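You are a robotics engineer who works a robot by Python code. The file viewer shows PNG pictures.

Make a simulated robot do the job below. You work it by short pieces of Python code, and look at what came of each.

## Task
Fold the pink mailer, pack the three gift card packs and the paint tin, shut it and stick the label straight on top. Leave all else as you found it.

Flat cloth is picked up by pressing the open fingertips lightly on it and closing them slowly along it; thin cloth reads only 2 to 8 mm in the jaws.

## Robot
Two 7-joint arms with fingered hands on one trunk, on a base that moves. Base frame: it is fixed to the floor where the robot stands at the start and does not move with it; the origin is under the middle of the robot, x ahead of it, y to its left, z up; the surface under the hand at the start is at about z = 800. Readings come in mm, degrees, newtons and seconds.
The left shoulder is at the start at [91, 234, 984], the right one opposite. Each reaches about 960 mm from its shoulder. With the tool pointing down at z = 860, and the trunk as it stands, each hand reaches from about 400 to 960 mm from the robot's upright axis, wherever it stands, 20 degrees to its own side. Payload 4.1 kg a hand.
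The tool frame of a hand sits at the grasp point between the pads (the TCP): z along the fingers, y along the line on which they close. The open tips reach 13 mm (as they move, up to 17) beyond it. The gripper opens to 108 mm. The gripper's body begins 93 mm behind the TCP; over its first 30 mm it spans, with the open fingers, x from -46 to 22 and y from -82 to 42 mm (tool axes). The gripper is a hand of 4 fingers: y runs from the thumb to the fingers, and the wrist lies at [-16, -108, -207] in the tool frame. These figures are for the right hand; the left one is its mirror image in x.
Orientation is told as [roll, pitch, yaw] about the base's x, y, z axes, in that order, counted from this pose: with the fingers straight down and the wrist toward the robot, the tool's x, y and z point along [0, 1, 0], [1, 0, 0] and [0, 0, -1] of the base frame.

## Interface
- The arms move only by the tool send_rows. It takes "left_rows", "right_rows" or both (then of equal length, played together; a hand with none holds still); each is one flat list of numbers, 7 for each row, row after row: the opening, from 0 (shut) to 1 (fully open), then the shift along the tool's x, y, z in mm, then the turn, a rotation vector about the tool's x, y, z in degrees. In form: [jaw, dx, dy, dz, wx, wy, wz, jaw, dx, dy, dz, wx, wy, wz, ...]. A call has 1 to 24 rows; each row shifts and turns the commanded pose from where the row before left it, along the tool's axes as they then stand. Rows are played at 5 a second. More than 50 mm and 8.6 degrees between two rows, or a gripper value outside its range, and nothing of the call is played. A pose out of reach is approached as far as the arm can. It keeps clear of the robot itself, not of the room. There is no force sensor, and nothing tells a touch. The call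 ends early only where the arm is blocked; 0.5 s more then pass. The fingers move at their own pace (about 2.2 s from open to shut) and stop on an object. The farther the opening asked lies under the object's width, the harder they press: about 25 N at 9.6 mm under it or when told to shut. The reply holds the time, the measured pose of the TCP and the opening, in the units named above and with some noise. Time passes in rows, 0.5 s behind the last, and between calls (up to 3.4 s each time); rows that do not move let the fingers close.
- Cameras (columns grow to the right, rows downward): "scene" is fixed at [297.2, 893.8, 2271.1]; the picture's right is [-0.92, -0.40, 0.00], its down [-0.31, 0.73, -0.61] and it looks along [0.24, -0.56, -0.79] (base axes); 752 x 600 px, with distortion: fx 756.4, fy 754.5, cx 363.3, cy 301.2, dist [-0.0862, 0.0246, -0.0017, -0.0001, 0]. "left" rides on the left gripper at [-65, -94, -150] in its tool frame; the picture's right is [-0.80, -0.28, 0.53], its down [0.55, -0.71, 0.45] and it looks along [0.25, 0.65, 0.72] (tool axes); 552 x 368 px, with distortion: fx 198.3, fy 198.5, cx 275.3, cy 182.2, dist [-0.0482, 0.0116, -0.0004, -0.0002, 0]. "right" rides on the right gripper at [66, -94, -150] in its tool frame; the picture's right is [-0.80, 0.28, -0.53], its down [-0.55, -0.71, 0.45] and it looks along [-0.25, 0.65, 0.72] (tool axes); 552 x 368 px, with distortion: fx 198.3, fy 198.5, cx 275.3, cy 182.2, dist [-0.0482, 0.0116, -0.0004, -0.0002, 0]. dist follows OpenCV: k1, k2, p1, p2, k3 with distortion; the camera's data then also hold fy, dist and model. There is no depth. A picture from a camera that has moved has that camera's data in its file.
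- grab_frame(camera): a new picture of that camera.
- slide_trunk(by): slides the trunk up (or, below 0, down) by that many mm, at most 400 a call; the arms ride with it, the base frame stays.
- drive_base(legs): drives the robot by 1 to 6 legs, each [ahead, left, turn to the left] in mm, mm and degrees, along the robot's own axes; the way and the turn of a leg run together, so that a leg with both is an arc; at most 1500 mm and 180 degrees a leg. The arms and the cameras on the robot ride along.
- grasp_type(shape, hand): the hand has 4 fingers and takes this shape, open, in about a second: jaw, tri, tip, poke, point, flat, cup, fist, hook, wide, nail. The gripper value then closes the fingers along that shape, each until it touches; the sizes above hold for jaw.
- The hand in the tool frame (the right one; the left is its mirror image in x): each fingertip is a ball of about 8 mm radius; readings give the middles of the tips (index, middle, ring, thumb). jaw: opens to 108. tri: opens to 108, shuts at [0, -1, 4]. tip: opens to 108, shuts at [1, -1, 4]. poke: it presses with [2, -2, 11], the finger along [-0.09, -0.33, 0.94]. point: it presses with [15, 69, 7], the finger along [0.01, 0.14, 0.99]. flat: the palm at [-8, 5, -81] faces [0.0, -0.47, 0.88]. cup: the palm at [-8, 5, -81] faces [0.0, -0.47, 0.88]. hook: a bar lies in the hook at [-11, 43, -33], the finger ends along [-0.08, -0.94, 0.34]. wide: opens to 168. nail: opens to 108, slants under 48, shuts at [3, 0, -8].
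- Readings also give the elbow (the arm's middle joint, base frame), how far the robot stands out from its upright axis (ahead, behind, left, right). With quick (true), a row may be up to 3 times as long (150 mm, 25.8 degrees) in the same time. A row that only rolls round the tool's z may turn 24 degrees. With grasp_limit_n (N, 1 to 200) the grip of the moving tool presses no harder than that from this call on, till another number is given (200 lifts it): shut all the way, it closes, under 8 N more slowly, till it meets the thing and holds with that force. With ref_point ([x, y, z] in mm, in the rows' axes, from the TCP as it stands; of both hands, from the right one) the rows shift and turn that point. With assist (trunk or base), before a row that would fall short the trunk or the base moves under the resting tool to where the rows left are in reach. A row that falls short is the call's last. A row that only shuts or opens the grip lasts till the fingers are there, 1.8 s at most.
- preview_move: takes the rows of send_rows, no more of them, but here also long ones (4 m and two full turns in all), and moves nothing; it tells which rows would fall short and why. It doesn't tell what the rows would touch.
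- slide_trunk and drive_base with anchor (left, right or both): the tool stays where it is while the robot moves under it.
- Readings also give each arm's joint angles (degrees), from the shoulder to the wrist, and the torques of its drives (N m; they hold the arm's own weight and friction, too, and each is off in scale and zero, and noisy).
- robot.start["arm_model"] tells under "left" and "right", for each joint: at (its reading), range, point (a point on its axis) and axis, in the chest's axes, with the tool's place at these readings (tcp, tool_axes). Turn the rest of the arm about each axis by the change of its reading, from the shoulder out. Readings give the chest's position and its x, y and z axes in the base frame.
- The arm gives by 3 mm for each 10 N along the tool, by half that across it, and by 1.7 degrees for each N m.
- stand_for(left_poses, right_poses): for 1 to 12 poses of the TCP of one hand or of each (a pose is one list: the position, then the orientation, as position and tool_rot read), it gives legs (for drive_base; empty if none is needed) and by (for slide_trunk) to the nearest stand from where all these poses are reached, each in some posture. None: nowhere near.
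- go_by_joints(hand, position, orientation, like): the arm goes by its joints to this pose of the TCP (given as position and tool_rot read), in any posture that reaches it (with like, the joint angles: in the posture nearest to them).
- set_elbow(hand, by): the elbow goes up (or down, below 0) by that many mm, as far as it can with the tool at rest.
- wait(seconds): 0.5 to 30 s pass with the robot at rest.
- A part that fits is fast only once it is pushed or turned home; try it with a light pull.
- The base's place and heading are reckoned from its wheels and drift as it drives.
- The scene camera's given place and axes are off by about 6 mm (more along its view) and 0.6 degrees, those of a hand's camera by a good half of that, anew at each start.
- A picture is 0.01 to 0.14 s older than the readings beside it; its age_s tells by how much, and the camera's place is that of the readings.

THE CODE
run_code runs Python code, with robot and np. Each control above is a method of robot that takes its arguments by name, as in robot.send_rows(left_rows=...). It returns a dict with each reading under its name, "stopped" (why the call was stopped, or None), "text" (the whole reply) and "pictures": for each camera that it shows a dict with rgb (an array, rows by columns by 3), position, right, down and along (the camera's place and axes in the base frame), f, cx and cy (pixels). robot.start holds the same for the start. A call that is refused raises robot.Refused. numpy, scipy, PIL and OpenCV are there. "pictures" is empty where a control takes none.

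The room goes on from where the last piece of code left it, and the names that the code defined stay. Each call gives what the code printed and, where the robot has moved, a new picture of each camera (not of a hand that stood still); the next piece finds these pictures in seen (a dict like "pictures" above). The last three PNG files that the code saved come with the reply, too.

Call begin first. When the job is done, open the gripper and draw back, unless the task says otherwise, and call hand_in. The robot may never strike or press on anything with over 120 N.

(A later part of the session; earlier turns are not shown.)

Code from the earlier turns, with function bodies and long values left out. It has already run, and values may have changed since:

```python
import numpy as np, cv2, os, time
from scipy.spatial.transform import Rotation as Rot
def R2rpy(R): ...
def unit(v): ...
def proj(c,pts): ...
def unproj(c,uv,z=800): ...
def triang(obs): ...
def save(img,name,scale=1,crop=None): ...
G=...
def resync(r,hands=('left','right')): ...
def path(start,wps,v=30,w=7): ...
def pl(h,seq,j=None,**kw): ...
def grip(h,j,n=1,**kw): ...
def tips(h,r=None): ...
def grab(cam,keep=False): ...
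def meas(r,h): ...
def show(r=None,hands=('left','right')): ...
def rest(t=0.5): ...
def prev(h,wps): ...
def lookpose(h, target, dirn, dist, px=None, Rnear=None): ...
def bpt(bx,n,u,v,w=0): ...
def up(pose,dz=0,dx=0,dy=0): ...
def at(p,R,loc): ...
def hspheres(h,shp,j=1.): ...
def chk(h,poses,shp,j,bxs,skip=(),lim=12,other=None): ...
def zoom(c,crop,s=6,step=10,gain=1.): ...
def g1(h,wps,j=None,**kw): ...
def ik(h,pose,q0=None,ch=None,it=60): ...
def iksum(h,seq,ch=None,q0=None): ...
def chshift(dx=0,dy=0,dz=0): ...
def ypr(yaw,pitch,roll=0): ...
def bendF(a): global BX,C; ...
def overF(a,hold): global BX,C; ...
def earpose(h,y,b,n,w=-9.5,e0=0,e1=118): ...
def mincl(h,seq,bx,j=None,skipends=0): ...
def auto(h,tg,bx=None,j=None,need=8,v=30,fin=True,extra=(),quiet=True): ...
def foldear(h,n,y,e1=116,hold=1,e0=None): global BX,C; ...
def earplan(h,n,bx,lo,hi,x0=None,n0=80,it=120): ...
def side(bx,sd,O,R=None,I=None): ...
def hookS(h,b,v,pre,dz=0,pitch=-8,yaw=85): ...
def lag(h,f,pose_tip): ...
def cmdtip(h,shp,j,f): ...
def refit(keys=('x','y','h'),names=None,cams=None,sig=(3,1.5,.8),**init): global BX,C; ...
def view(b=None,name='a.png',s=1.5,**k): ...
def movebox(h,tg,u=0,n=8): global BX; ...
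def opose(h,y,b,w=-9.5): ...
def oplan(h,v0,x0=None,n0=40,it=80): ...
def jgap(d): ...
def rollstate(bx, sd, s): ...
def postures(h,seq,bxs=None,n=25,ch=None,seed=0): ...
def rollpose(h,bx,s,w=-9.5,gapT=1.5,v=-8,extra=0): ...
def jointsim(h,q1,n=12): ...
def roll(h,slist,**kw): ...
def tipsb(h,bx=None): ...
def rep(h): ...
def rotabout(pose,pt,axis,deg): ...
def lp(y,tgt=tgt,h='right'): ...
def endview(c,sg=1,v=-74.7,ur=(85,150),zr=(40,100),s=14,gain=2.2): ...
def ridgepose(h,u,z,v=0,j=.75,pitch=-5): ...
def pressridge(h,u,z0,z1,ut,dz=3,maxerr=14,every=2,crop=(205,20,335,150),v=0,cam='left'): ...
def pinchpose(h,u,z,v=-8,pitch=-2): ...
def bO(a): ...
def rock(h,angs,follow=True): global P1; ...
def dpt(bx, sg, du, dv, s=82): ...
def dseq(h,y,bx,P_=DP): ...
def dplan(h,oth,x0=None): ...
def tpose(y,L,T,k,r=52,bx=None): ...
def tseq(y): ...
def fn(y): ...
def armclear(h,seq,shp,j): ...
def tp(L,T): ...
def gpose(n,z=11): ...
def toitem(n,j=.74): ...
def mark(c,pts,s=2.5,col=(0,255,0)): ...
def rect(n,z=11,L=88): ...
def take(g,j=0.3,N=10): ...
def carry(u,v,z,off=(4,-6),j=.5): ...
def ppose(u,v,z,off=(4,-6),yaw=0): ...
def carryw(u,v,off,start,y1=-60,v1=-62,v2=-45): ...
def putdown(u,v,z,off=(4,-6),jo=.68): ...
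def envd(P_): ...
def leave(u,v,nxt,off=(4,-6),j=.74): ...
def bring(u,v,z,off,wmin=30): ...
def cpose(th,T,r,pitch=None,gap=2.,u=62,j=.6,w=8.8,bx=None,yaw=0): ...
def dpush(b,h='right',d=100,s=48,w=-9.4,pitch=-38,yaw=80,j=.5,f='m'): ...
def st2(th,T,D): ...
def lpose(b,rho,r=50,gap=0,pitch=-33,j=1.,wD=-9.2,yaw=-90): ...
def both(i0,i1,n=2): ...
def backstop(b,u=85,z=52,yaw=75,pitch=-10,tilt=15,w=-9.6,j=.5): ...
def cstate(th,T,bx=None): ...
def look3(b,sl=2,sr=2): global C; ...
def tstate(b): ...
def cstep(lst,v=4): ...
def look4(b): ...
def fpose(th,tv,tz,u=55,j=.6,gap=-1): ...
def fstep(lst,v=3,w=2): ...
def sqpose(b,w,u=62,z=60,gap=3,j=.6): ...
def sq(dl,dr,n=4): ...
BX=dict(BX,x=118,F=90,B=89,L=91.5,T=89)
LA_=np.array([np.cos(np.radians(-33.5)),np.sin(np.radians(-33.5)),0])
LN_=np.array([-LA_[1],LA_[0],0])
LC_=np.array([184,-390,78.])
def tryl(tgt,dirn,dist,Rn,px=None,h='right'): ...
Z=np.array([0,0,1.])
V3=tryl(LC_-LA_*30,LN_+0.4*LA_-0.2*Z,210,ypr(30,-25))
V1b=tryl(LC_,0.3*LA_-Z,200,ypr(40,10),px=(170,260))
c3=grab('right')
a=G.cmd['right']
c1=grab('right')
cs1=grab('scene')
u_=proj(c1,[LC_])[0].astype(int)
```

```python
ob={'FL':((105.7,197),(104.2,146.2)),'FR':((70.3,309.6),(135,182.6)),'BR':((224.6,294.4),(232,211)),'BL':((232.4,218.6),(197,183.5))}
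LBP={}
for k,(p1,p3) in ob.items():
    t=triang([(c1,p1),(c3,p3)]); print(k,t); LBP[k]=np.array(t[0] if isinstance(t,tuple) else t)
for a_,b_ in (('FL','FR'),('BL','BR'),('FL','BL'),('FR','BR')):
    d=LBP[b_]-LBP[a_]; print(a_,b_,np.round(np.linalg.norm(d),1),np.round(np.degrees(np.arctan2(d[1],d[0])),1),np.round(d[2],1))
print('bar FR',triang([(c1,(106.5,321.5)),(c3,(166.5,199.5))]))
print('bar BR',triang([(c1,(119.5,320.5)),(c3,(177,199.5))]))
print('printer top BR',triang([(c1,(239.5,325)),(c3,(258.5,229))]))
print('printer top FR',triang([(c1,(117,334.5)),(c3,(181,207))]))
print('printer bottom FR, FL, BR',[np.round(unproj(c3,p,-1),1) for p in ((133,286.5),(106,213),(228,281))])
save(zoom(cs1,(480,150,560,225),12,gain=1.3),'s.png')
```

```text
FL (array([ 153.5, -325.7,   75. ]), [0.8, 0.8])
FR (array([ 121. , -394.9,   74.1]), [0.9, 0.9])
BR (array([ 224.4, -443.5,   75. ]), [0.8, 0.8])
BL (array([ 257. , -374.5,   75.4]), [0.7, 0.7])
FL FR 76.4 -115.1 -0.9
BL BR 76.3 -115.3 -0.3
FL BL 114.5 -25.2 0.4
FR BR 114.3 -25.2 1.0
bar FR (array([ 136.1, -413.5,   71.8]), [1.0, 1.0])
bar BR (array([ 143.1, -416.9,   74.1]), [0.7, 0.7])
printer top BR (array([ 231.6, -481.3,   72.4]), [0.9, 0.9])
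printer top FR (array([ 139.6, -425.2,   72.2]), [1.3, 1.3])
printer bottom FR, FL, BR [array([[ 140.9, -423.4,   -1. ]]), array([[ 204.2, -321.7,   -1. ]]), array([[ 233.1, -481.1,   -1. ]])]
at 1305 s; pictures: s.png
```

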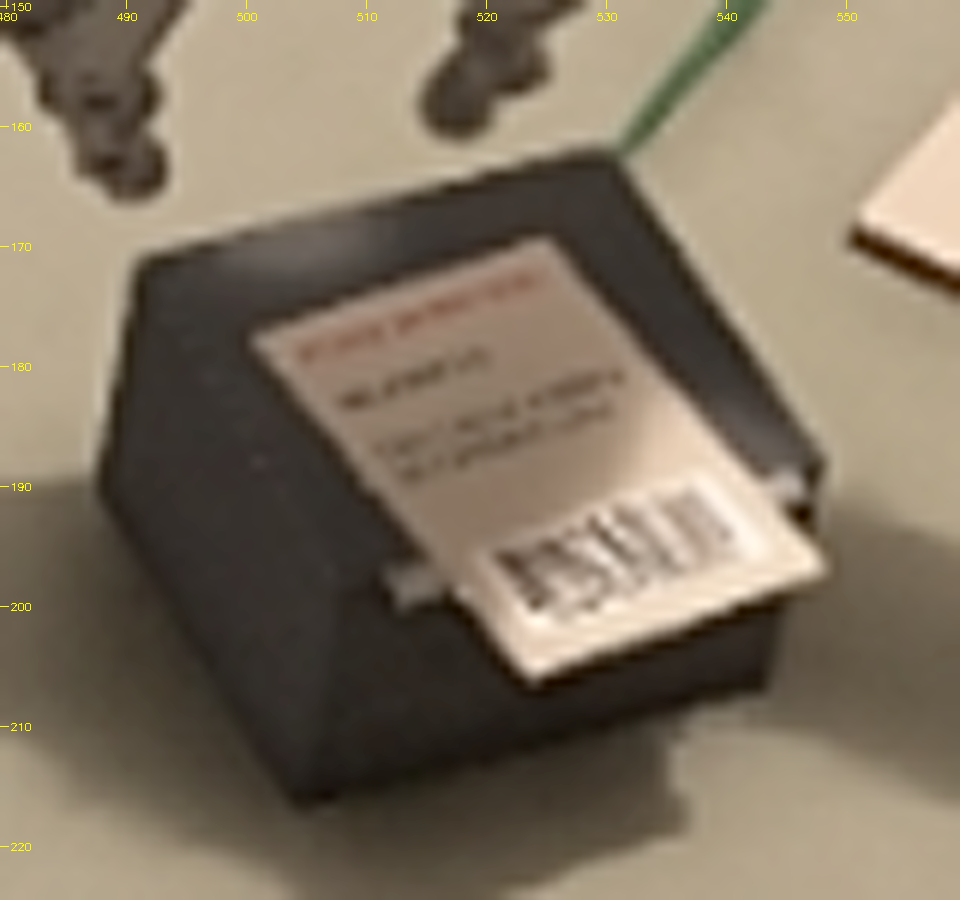

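```python
S_,nm=hspheres('right','jaw',0.)[:2] if isinstance(hspheres('right','jaw',0.),tuple) else (hspheres('right','jaw',0.),None)
for s_,n_ in zip(S_,nm):
    if n_[0] in 'it' or n_ in('body','cam','palm'): print(n_,np.round(s_).tolist(),end=' | ')
print()
def Rup(yaw,eps,roll=0):
    d=np.array([np.cos(np.radians(yaw)),np.sin(np.radians(yaw)),0]); e=np.radians(eps)
    z=np.cos(e)*d-np.sin(e)*Z; y=-np.sin(e)*d-np.cos(e)*Z; R=np.c_[np.cross(y,z),y,z]
    return R@Rot.from_rotvec([0,0,np.radians(roll)]).as_matrix()
LH=-25.2; LA_=np.array([np.cos(np.radians(LH)),np.sin(np.radians(LH)),0]); LN_=np.array([-LA_[1],LA_[0],0])
LF_=(LBP['FL']+LBP['FR'])/2
PIN=np.array([0,-.5,3.5])
gp=at(LF_+11*LA_,Rup(LH,3.4),PIN)
pre=(gp[0]-45*LA_,gp[1])
lidc=bpt(BX,'L',0,149.6+75.1,-1.4); print(lidc)
vax=unit(bpt(BX,'base',0,10)-bpt(BX,'base',0,0))
def placep(t,dz=0):
    far=lidc+vax*57.15+[0,0,dz]; tt=np.radians(t)
    return at(far-103.3*(np.cos(tt)*vax-np.sin(tt)*Z),Rup(BX['h'],3.4+t),PIN)
for t in (15,20,25,30): print(t,chk('right',[placep(t)],'jaw',0.,BX,lim=15))
print(chk('right',[pre,gp],'jaw',.3,BX,lim=30))
sq_=[pre,gp,up(gp,60),placep(25,60),placep(25)]
sq2=path(pre,sq_[1:])
for dx in (0,-60,-120):
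    print(dx); res=postures('right',sq2,ch=chshift(dx=dx),n=30)
```

```text
i [9.0, 30.0, -92.0, 10.0] | i [9.0, 29.0, -86.0, 10.0] | i [9.0, 28.0, -80.0, 10.0] | i [9.0, 26.0, -73.0, 10.0] | i [9.0, 25.0, -67.0, 10.0] | i [9.0, 24.0, -61.0, 10.0] | i [9.0, 22.0, -54.0, 9.0] | i [9.0, 21.0, -48.0, 9.0] | i [9.0, 20.0, -42.0, 9.0] | i [9.0, 18.0, -36.0, 9.0] | i [9.0, 17.0, -31.0, 9.0] | i [9.0, 15.0, -25.0, 8.0] | i [9.0, 14.0, -20.0, 8.0] | i [9.0, 12.0, -14.0, 8.0] | i [9.0, 11.0, -8.0, 8.0] | iT [9.0, 9.0, -2.0, 8.0] | iT [9.0, 8.0, 4.0, 8.0] | t [3.0, -32.0, -105.0, 17.0] | t [3.0, -32.0, -99.0, 17.0] | t [3.0, -32.0, -93.0, 16.0] | t [3.0, -32.0, -87.0, 16.0] | t [2.0, -32.0, -80.0, 16.0] | t [2.0, -32.0, -74.0, 15.0] | t [2.0, -32.0, -68.0, 15.0] | t [2.0, -32.0, -62.0, 14.0] | t [2.0, -32.0, -56.0, 14.0] | t [2.0, -30.0, -50.0, 13.0] | t [2.0, -27.0, -45.0, 12.0] | t [2.0, -24.0, -39.0, 12.0] | t [2.0, -22.0, -33.0, 11.0] | t [2.0, -20.0, -28.0, 10.0] | t [2.0, -17.0, -22.0, 10.0] | t [2.0, -15.0, -16.0, 9.0] | t [2.0, -13.0, -10.0, 9.0] | tT [1.0, -11.0, -3.0, 9.0] | tT [1.0, -9.0, 3.0, 8.0] | body [7.0, -60.0, -137.0, 18.0] | body [7.0, -52.0, -134.0, 18.0] | body [7.0, -44.0, -131.0, 18.0] | body [7.0, -36.0, -127.0, 18.0] | body [7.0, -28.0, -124.0, 18.0] | body [7.0, -20.0, -121.0, 18.0] | body [7.0, -12.0, -116.0, 17.0] | body [7.0, -3.0, -111.0, 17.0] | body [7.0, 5.0, -106.0, 16.0] | body [7.0, 14.0, -101.0, 16.0] | body [7.0, 22.0, -96.0, 15.0] | body [-12.0, -60.0, -137.0, 18.0] | body [-12.0, -52.0, -134.0, 18.0] | body [-12.0, -44.0, -131.0, 18.0] | body [-12.0, -36.0, -127.0, 18.0] | body [-12.0, -28.0, -124.0, 18.0] | body [-12.0, -20.0, -121.0, 18.0] | body [-12.0, -12.0, -116.0, 17.0] | body [-12.0, -3.0, -111.0, 17.0] | body [-12.0, 5.0, -106.0,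 16.0] | body [-12.0, 14.0, -101.0, 16.0] | body [-12.0, 22.0, -96.0, 15.0] | body [-31.0, -60.0, -137.0, 18.0] | body [-31.0, -52.0, -134.0, 18.0] | body [-31.0, -44.0, -131.0, 18.0] | body [-31.0, -36.0, -127.0, 18.0] | body [-31.0, -28.0, -124.0, 18.0] | body [-31.0, -20.0, -121.0, 18.0] | body [-31.0, -12.0, -116.0, 17.0] | body [-31.0, -3.0, -111.0, 17.0] | body [-31.0, 5.0, -106.0, 16.0] | body [-31.0, 14.0, -101.0, 16.0] | body [-31.0, 22.0, -96.0, 15.0] | body [-16.0, -72.0, -150.0, 38.0] | body [-16.0, -79.0, -161.0, 39.0] | body [-16.0, -86.0, -173.0, 41.0] | body [-16.0, -94.0, -184.0, 42.0] | body [-16.0, -101.0, -196.0, 44.0] | body [-16.0, -108.0, -207.0, 45.0] | body [65.0, -96.0, -153.0, 22.0] | body [45.0, -97.0, -160.0, 16.0] | body [25.0, -95.0, -162.0, 14.0] | 
[123.7   5.1  72.7]
15 {'F': (-1.1, 'm', 0), 'L': (4.9, 'm', 0), 'T': (4.9, 'm', 0)}
20 {'F': (10.8, 'm', 0)}
25 {}
30 {}
{'printer': (7.3, 'iT', 1), 'label': (9.3, 'tT', 1), 'table': (17.7, 'm', 0)}
0
(13, 143, [50, 83, -62, 128, -150, 77, 95], [99, 47, -91, 121, -108, 72, 96])
(13, 143, [50, 83, -62, 128, -150, 77, 95], [99, 47, -91, 121, -108, 72, 96])
(13, 143, [53, 84, -66, 128, -150, 76, 97], [99, 47, -91, 121, -108, 72, 96])
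(13, 143, [50, 83, -62, 128, -150, 76, 96], [99, 47, -91, 121, -108, 72, 96])
(13, 143, [53, 84, -66, 128, -150, 76, 97], [99, 47, -91, 121, -108, 72, 96])
(13, 143, [50, 83, -62, 128, -150, 77, 95], [99, 47, -91, 121, -108, 72, 96])
-60
(17, 143, [67, 79, -80, 117, -147, 70, 97], [97, 47, -91, 111, -106, 70, 85])
(17, 143, [67, 79, -80, 117, -147, 70, 97], [97, 47, -91, 111, -106, 70, 85])
(17, 143, [69, 79, -84, 117, -147, 69, 99], [97, 47, -91, 111, -106, 70, 85])
(17, 143, [67, 79, -80, 117, -147, 70, 97], [97, 47, -91, 111, -106, 70, 85])
(17, 143, [70, 79, -84, 117, -147, 69, 99], [97, 47, -91, 111, -106, 70, 85])
(17, 143, [67, 79, -80, 117, -147, 70, 97], [97, 47, -91, 111, -106, 70, 85])
-120
(21, 143, [77, 74, -91, 105, -143, 63, 97], [95, 46, -90, 99, -104, 67, 75])
(21, 143, [77, 74, -91, 105, -143, 63, 97], [95, 46, -90, 99, -104, 67, 75])
(21, 143, [78, 74, -93, 105, -143, 62, 98], [95, 46, -90, 99, -104, 67, 75])
(21, 143, [77, 74, -91, 105, -143, 63, 97], [95, 46, -90, 99, -104, 67, 75])
(21, 143, [78, 74, -93, 105, -143, 62, 98], [95, 46, -90, 99, -104, 67, 75])
(21, 143, [77, 74, -91, 105, -143, 63, 97], [95, 46, -90, 99, -104, 67, 75])
at 1305 s; pictures: none, as the robot has not moved
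```

```python
a=G.cmd['right']
g1('right',[up(a,110,dx=-90)])
hi=at(LF_-30*LA_+[0,0,110],Rup(LH,20),PIN)
q,e,m,_=ik('right',hi,np.array([60,80,-66,120,-140,76,97.]),None,150); print(np.round(q),e,m)
js=jointsim('right',q,16)
print([np.round(p[0]).tolist() for p in js[::3]], mincl('right',js,BX))
print(iksum('right',path(hi,[pre,gp]),q0=q))
```

```text
R p [ 168.4 -383.1  244.4] rpy [-14.3   4.9  38.4] w 53.2 jaw err [0. 0. 0.] [0. 0. 0.] q [ 84  96 -78  90 -71  57 148]
[  76.   94.  -70.  123. -110.   76.   78.] 0.019137941786191104 20.635292351825086
[[166.0, -383.0, 248.0], [145.0, -378.0, 220.0], [130.0, -375.0, 201.0], [120.0, -370.0, 191.0], [113.0, -360.0, 186.0], [107.0, -346.0, 185.0]] (69.9, 'label', 'iT', 12)
('ikerr 0 margin 12', [73, 92, -72, 127, -119, 74, 85], [56, 83, -69, 124, -149, 73, 96])
at 1307 s; pictures: scene, right
```

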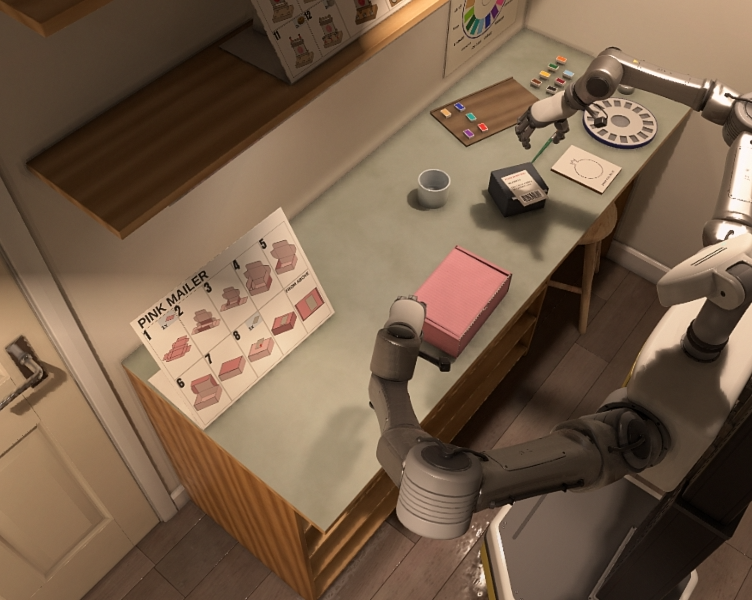

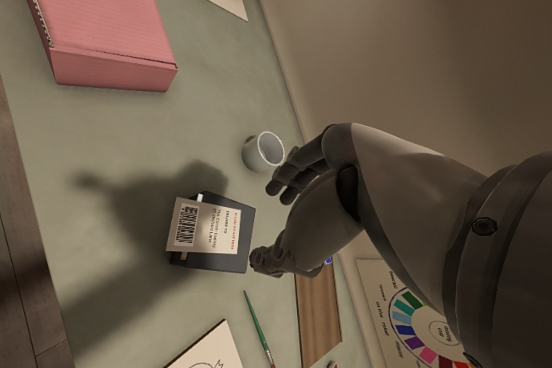

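```python
g1('right',js[1:]+[hi],j=.22,w=8)
pre2=(gp[0]-40*LA_,gp[1])
print(prev('right',[up(pre2,30),pre2,gp]))
g1('right',[up(pre2,30),pre2])
print(np.round(tips('right'),1))
c5=grab('right'); cs5=grab('scene')
LP_=np.array([LBP[k] for k in ('FL','FR','BR','BL')])
save(mark(c5,np.vstack([LP_,tips('right')])),'r.png')
save(zoom(cs5,(470,140,620,260),7),'s.png')
```

```text
R p [ 106.7 -346.3  184.9] rpy [ -0.3  69.8 154.8] w 24.5 jaw err [0. 0. 0.] [0. 0. 0.] q [  83   94  -80  124 -110   73   80]
every row is in reach
R p [ 107.5 -347.9   74.7] rpy [ -0.2  86.4 154.2] w 24.2 jaw err [0. 0. 0.] [0. 0. 0.] q [  69   84  -87  132 -152   76  108]
[[ 106.6 -355.5   55.4]
 [ 114.6 -339.9   56. ]
 [ 118.  -322.9   55.1]
 [ 110.5 -348.5   95.7]]
at 1316 s; pictures: scene, right, r.png, s.png
```

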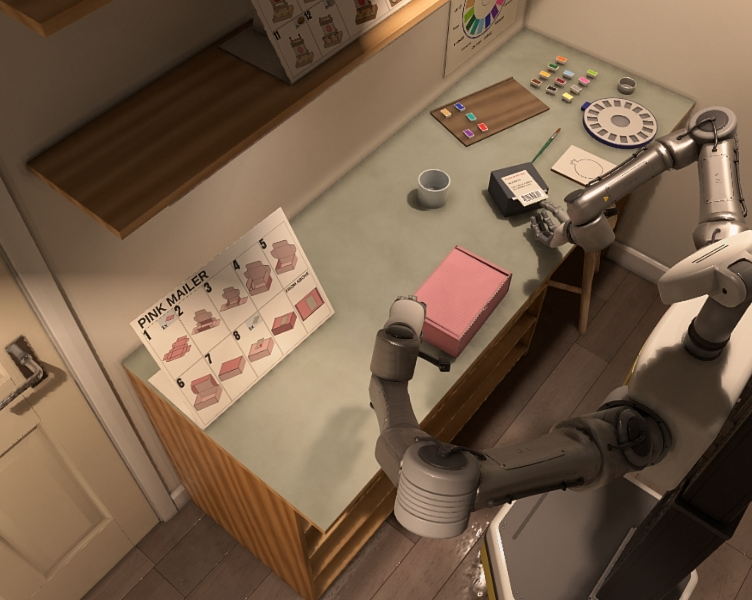

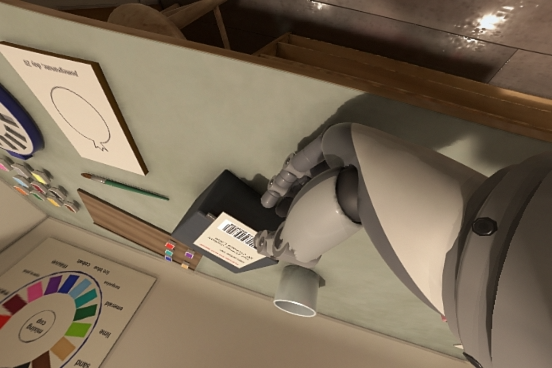

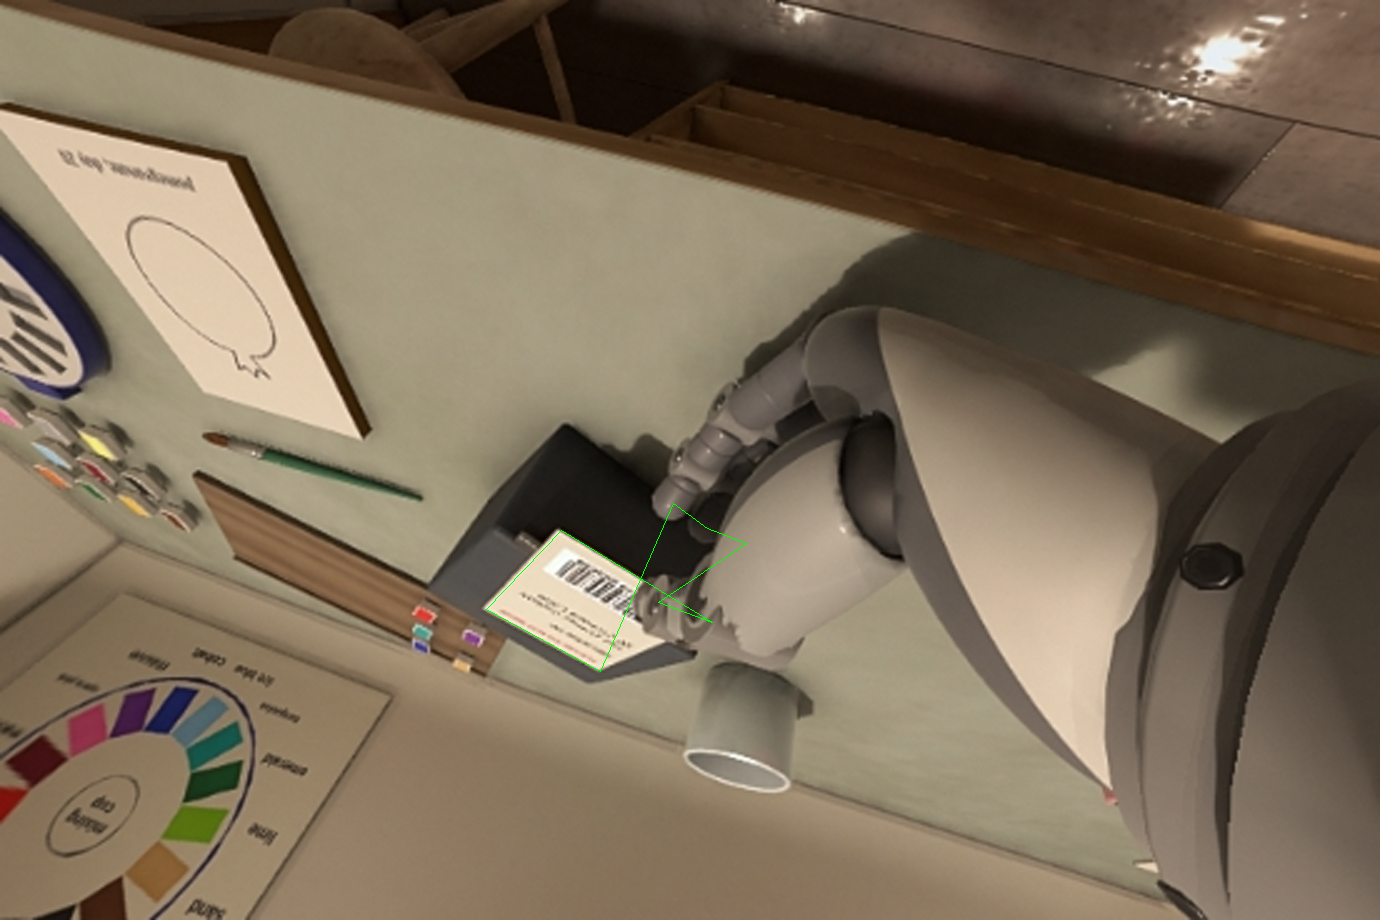

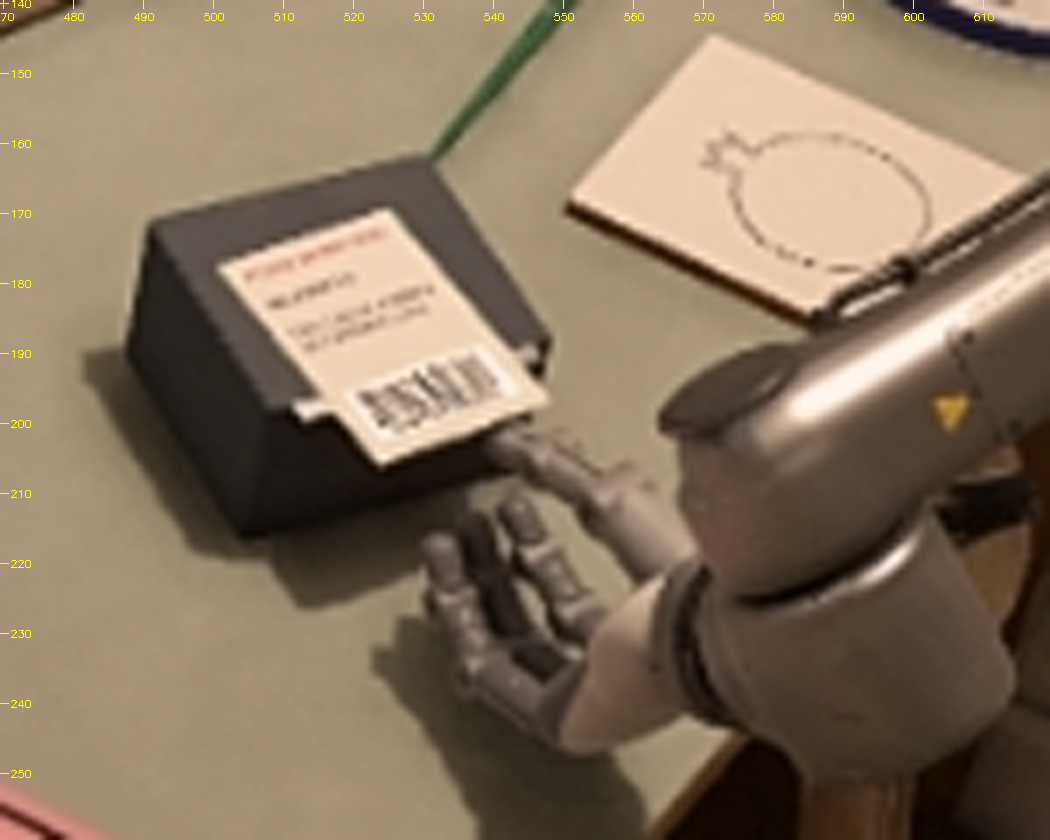

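```python
g_=up(gp,0.7)
pl('right',path(G.cmd['right'],[g_],v=8),allow=('label','printer')); rest(.5)
e=G.cmd['right'][0]-meas(G.last,'right')[0]; print(e)
t_=np.array(tips('right')); print(np.round(np.c_[(t_-LF_)@LA_,(t_-LF_)@LN_,t_[:,2]-LF_[2]],1))
c6=grab('right'); cs6=grab('scene')
im=mark(c6,np.vstack([LP_,LP_[:1]]),6); save(im[150*6:310*6,150*6:330*6],'r.png')
save(zoom(cs6,(480,150,590,240),9),'s.png')
```

```text
R p [ 143.6 -361.6   72.1] rpy [ -2.8  86.7 152. ] w 24.2 jaw err [-0.4  1.9 -2.8] [ 0.1 -0.2  0. ] q [  69   83  -86  125 -150   71  104]
[ 0.5 -2.1  2.7]
[[  8.8  -5.4 -21.6]
 [  9.2  12.1 -21. ]
 [  5.   28.9 -21.9]
 [  9.    2.5  18.6]]
at 1318 s; pictures: scene, right, r.png, s.png
```

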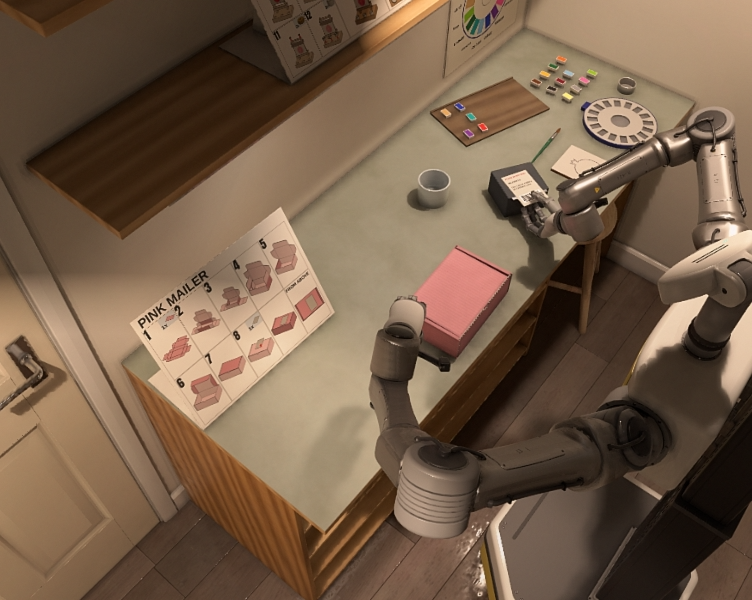

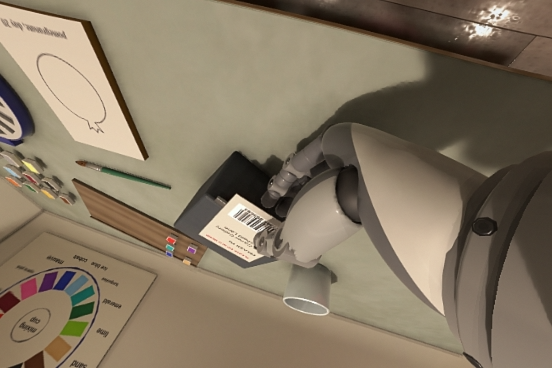

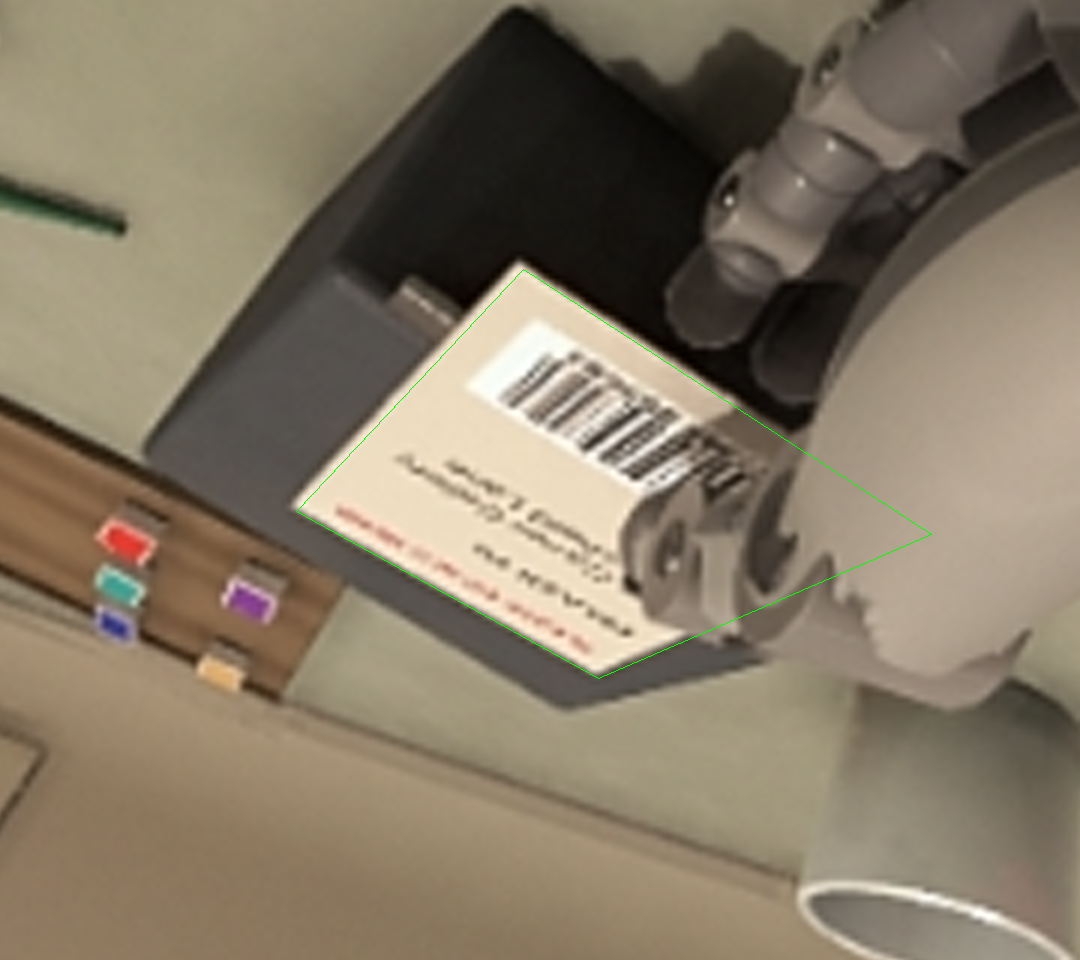

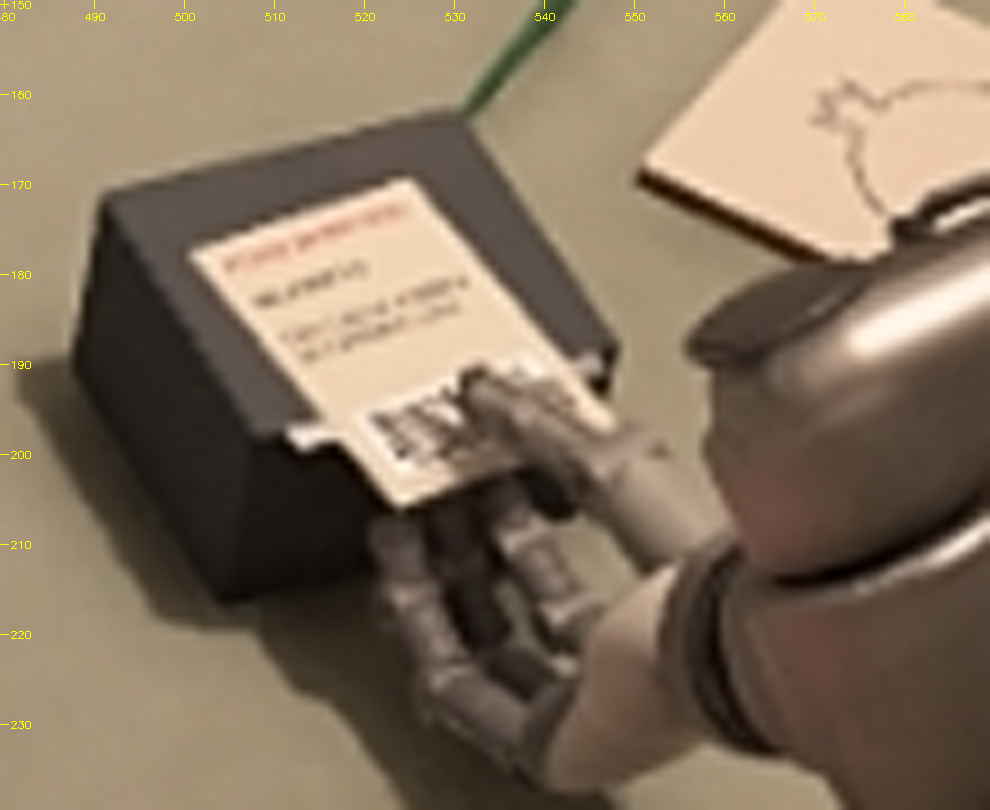

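```python
resync(G.last,['right'])
g2=(g_[0]+1.5*LA_,g_[1])
pl('right',path(G.cmd['right'],[g2],v=3),allow=('label','printer'),quiet=True); rest(.5)
t_=np.array(tips('right')); print(np.round(np.c_[(t_-LF_)@LA_,(t_-LF_)@LN_,t_[:,2]-LF_[2]],1))
for j in (.14,.08):
    pl('right',[G.cmd['right']],j,allow=('label','printer'),quiet=True,grasp_limit_n=12)
t_=np.array(tips('right')); print(np.round(np.c_[(t_-LF_)@LA_,(t_-LF_)@LN_,t_[:,2]-LF_[2]],1))
```

```text
[[ 12.   -7.6 -17.8]
 [ 12.5   9.9 -17.2]
 [  8.2  26.7 -18.1]
 [ 12.3   0.3  22.4]]
[[ 11.7  -8.1  -8.2]
 [ 12.8  10.   -9.3]
 [  8.6  26.1 -11.2]
 [ 11.8  -1.2   8.8]]
at 1321 s; pictures: scene, right
```

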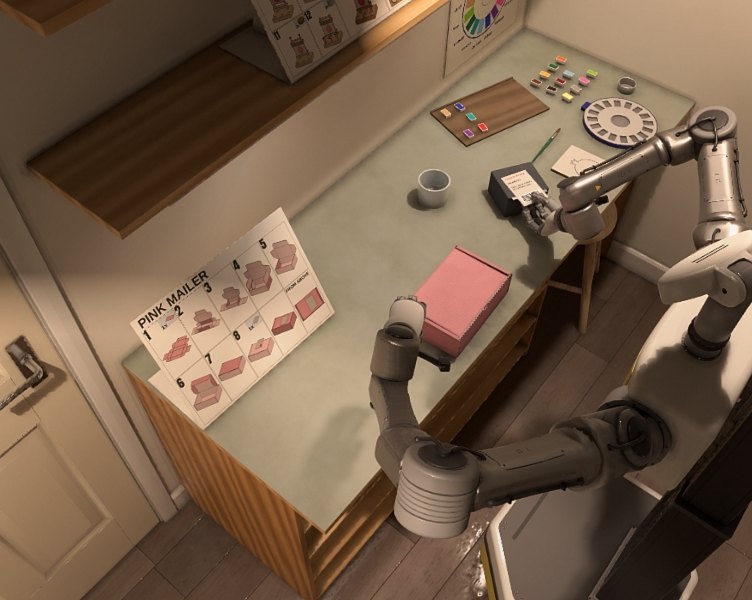

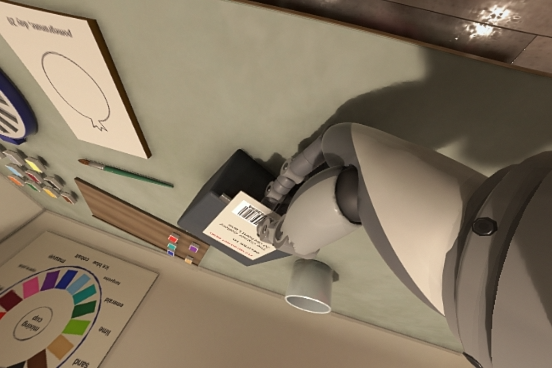

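```python
show(G.last,['right'])
grip('right',0.,grasp_limit_n=12); rest(.5); show(G.last,['right'])
t_=np.array(tips('right')); print(np.round(np.c_[(t_-LF_)@LA_,(t_-LF_)@LN_,t_[:,2]-LF_[2]],1))
c6=grab('right'); cs6=grab('scene')
im=mark(c6,np.vstack([LP_,LP_[:1]]),6); save(im[150*6:310*6,150*6:330*6],'r.png')
save(zoom(cs6,(480,150,590,240),9),'s.png')
```

```text
R p [ 145.6 -364.6   76. ] rpy [ -3.3  86.7 151.4] w 8.7 jaw err [ 0.2 -0.5  1.1] [ 0.1 -0.2 -0.1] q [  69   84  -86  125 -150   70  103]
Traceback (most recent call last):
  File "code235", line 2, in <module>
    grip('right',0.,grasp_limit_n=12); rest(.5); show(G.last,['right'])
    ~~~~^^^^^^^^^^^^^^^^^^^^^^^^^^^^^
  File "code79", line 16, in play
    if c: raise RuntimeError('guard %s %s'%(h,c))
          ^^^^^^^^^^^^^^^^^^^^^^^^^^^^^^^^^^^^^^^
RuntimeError: guard right {'label': (-4.7, 'tT', 0), 'printer': (4.5, 'iT', 0)}
at 1321 s; pictures: none, as the robot has not moved
```

```python
def ltips():
    t_=np.array(tips('right')); print(np.round(np.c_[(t_-LF_)@LA_,(t_-LF_)@LN_,t_[:,2]-LF_[2]],1).tolist())
rest(.5); show(G.last,['right']); ltips()
AL=('label','printer')
pl('right',[G.cmd['right']],0.,allow=AL,quiet=True,grasp_limit_n=12); rest(1); show(G.last,['right']); ltips()
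c6=grab('right'); cs6=grab('scene')
im=mark(c6,np.vstack([LP_,LP_[:1]]),6); save(im[150*6:310*6,150*6:330*6],'r.png')
save(zoom(cs6,(480,150,590,240),9),'s.png')
```

```text
R p [ 145.6 -364.6   76. ] rpy [ -3.3  86.7 151.4] w 9.3 jaw err [ 0.2 -0.5  1.1] [ 0.1 -0.2 -0.1] q [  69   84  -86  125 -150   70  103]
[[12.4, -9.4, -11.3], [12.7, 10.2, -10.3], [8.6, 26.1, -11.2], [13.9, 0.5, 13.4]]
R p [ 145.5 -364.6   76.2] rpy [ -2.   86.8 152.7] w 0.0 jaw err [ 0.1 -0.5  1.3] [ 0.  -0.2 -0.1] q [  69   84  -86  125 -150   70  103]
[[12.4, -9.3, -3.0], [12.9, 8.0, -3.2], [9.7, 26.4, -1.2], [12.7, -1.4, 8.3]]
at 1323 s; pictures: scene, right, r.png, s.png
```

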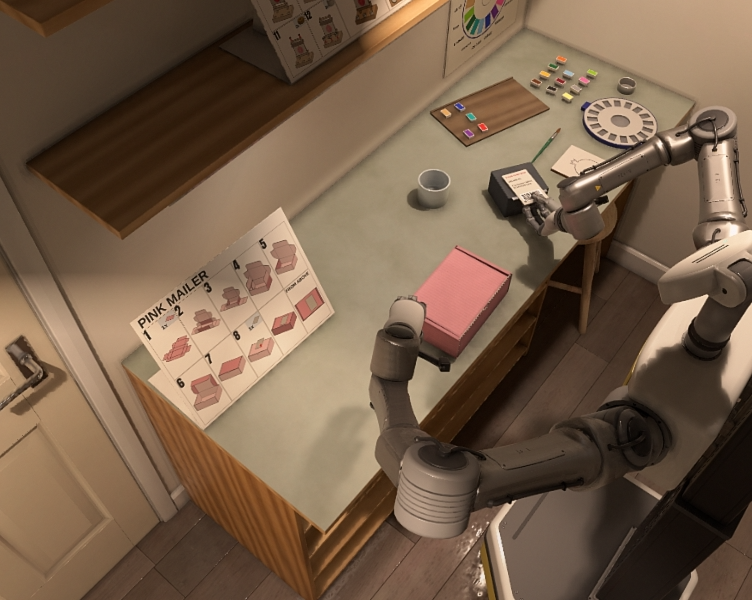

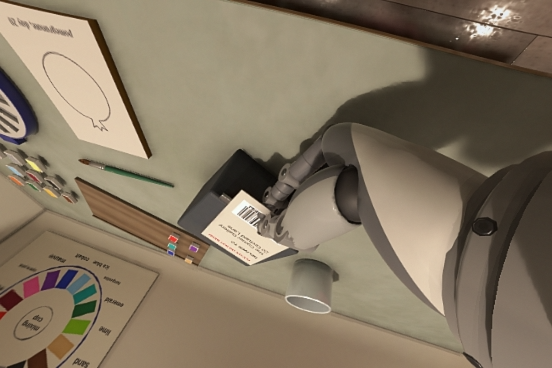

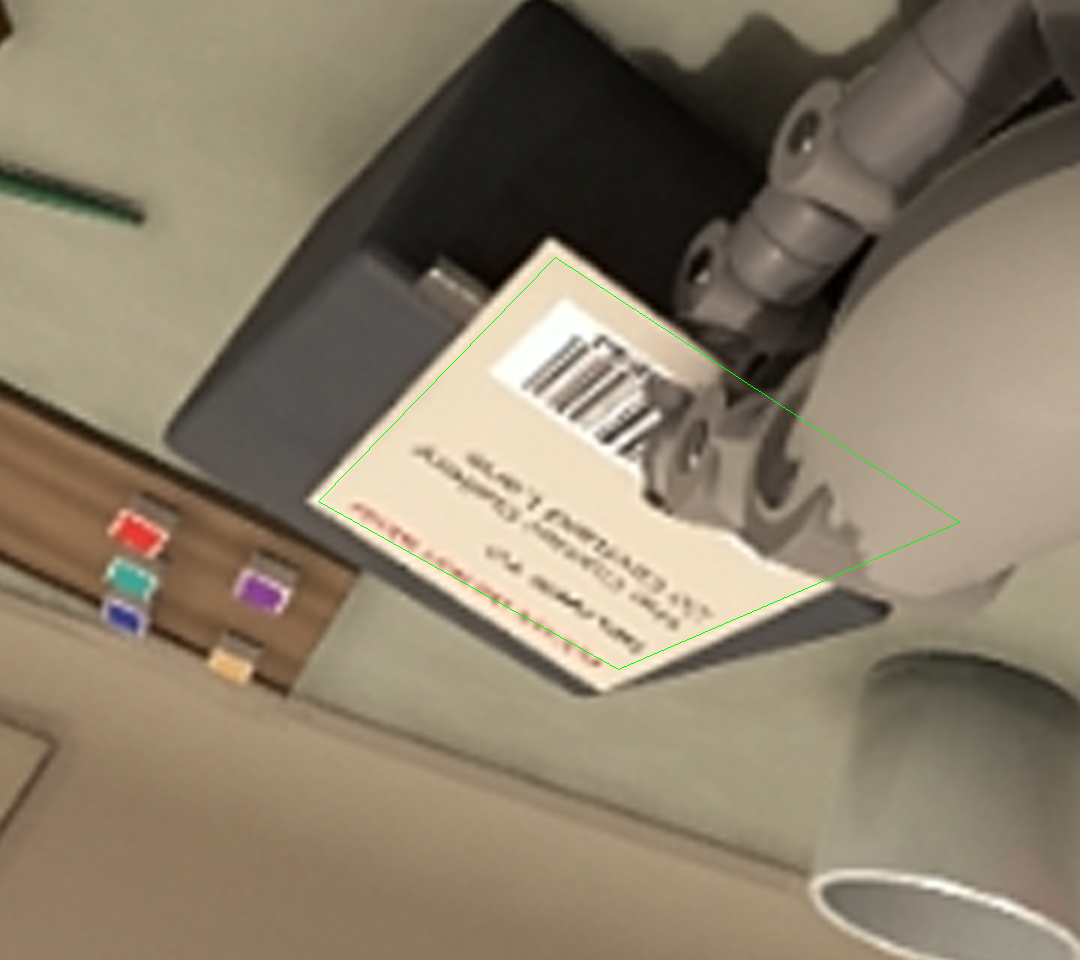

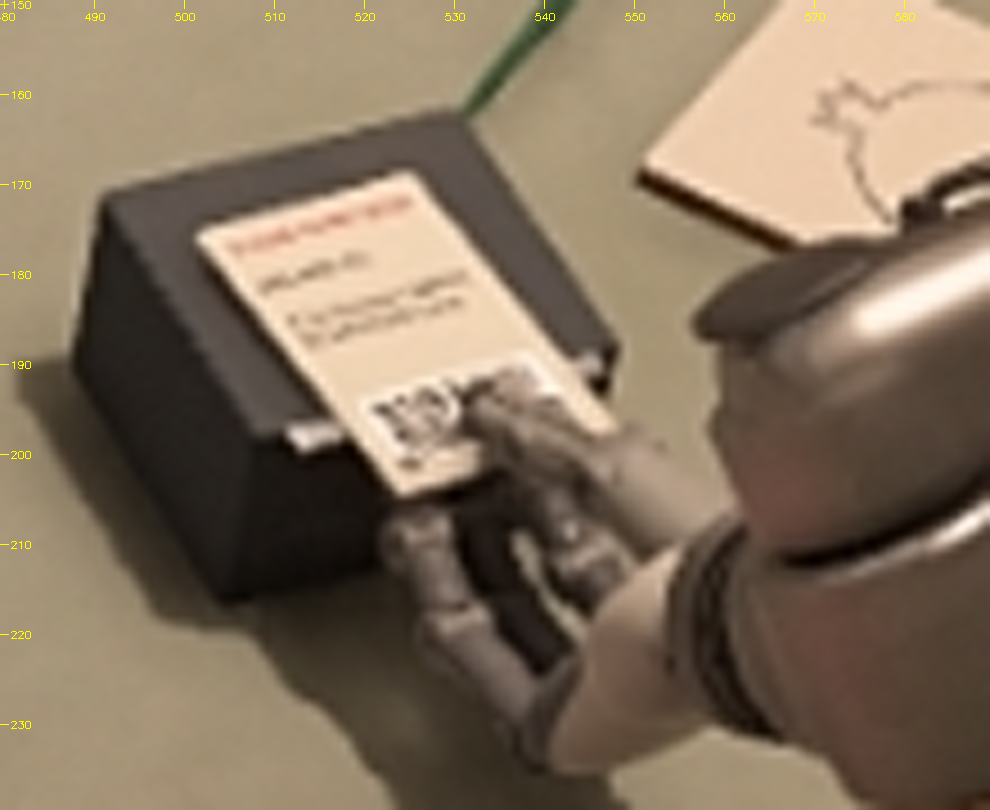

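```python
a=G.cmd['right']
pl('right',path(a,[up(a,8),up(a,25)],v=4),allow=AL); rest(.5); ltips()
c7=grab('right'); cs7=grab('scene'); cl7=grab('left')
save(zoom(c7,(150,150,330,310),6),'r.png')
save(zoom(cs7,(480,150,590,240),9),'s.png')
```

```text
R p [ 143.5 -366.   100.3] rpy [ -3.5  86.8 151.3] w 0.0 jaw err [-1.9 -1.9  0.4] [ 0.1 -0.3  0. ] q [  74   86  -88  126 -146   70  102]
[[11.1, -12.2, 19.3], [11.5, 7.3, 21.7], [8.0, 24.3, 23.4], [11.1, -3.9, 32.4]]
at 1326 s; pictures: scene, right, r.png, s.png
```

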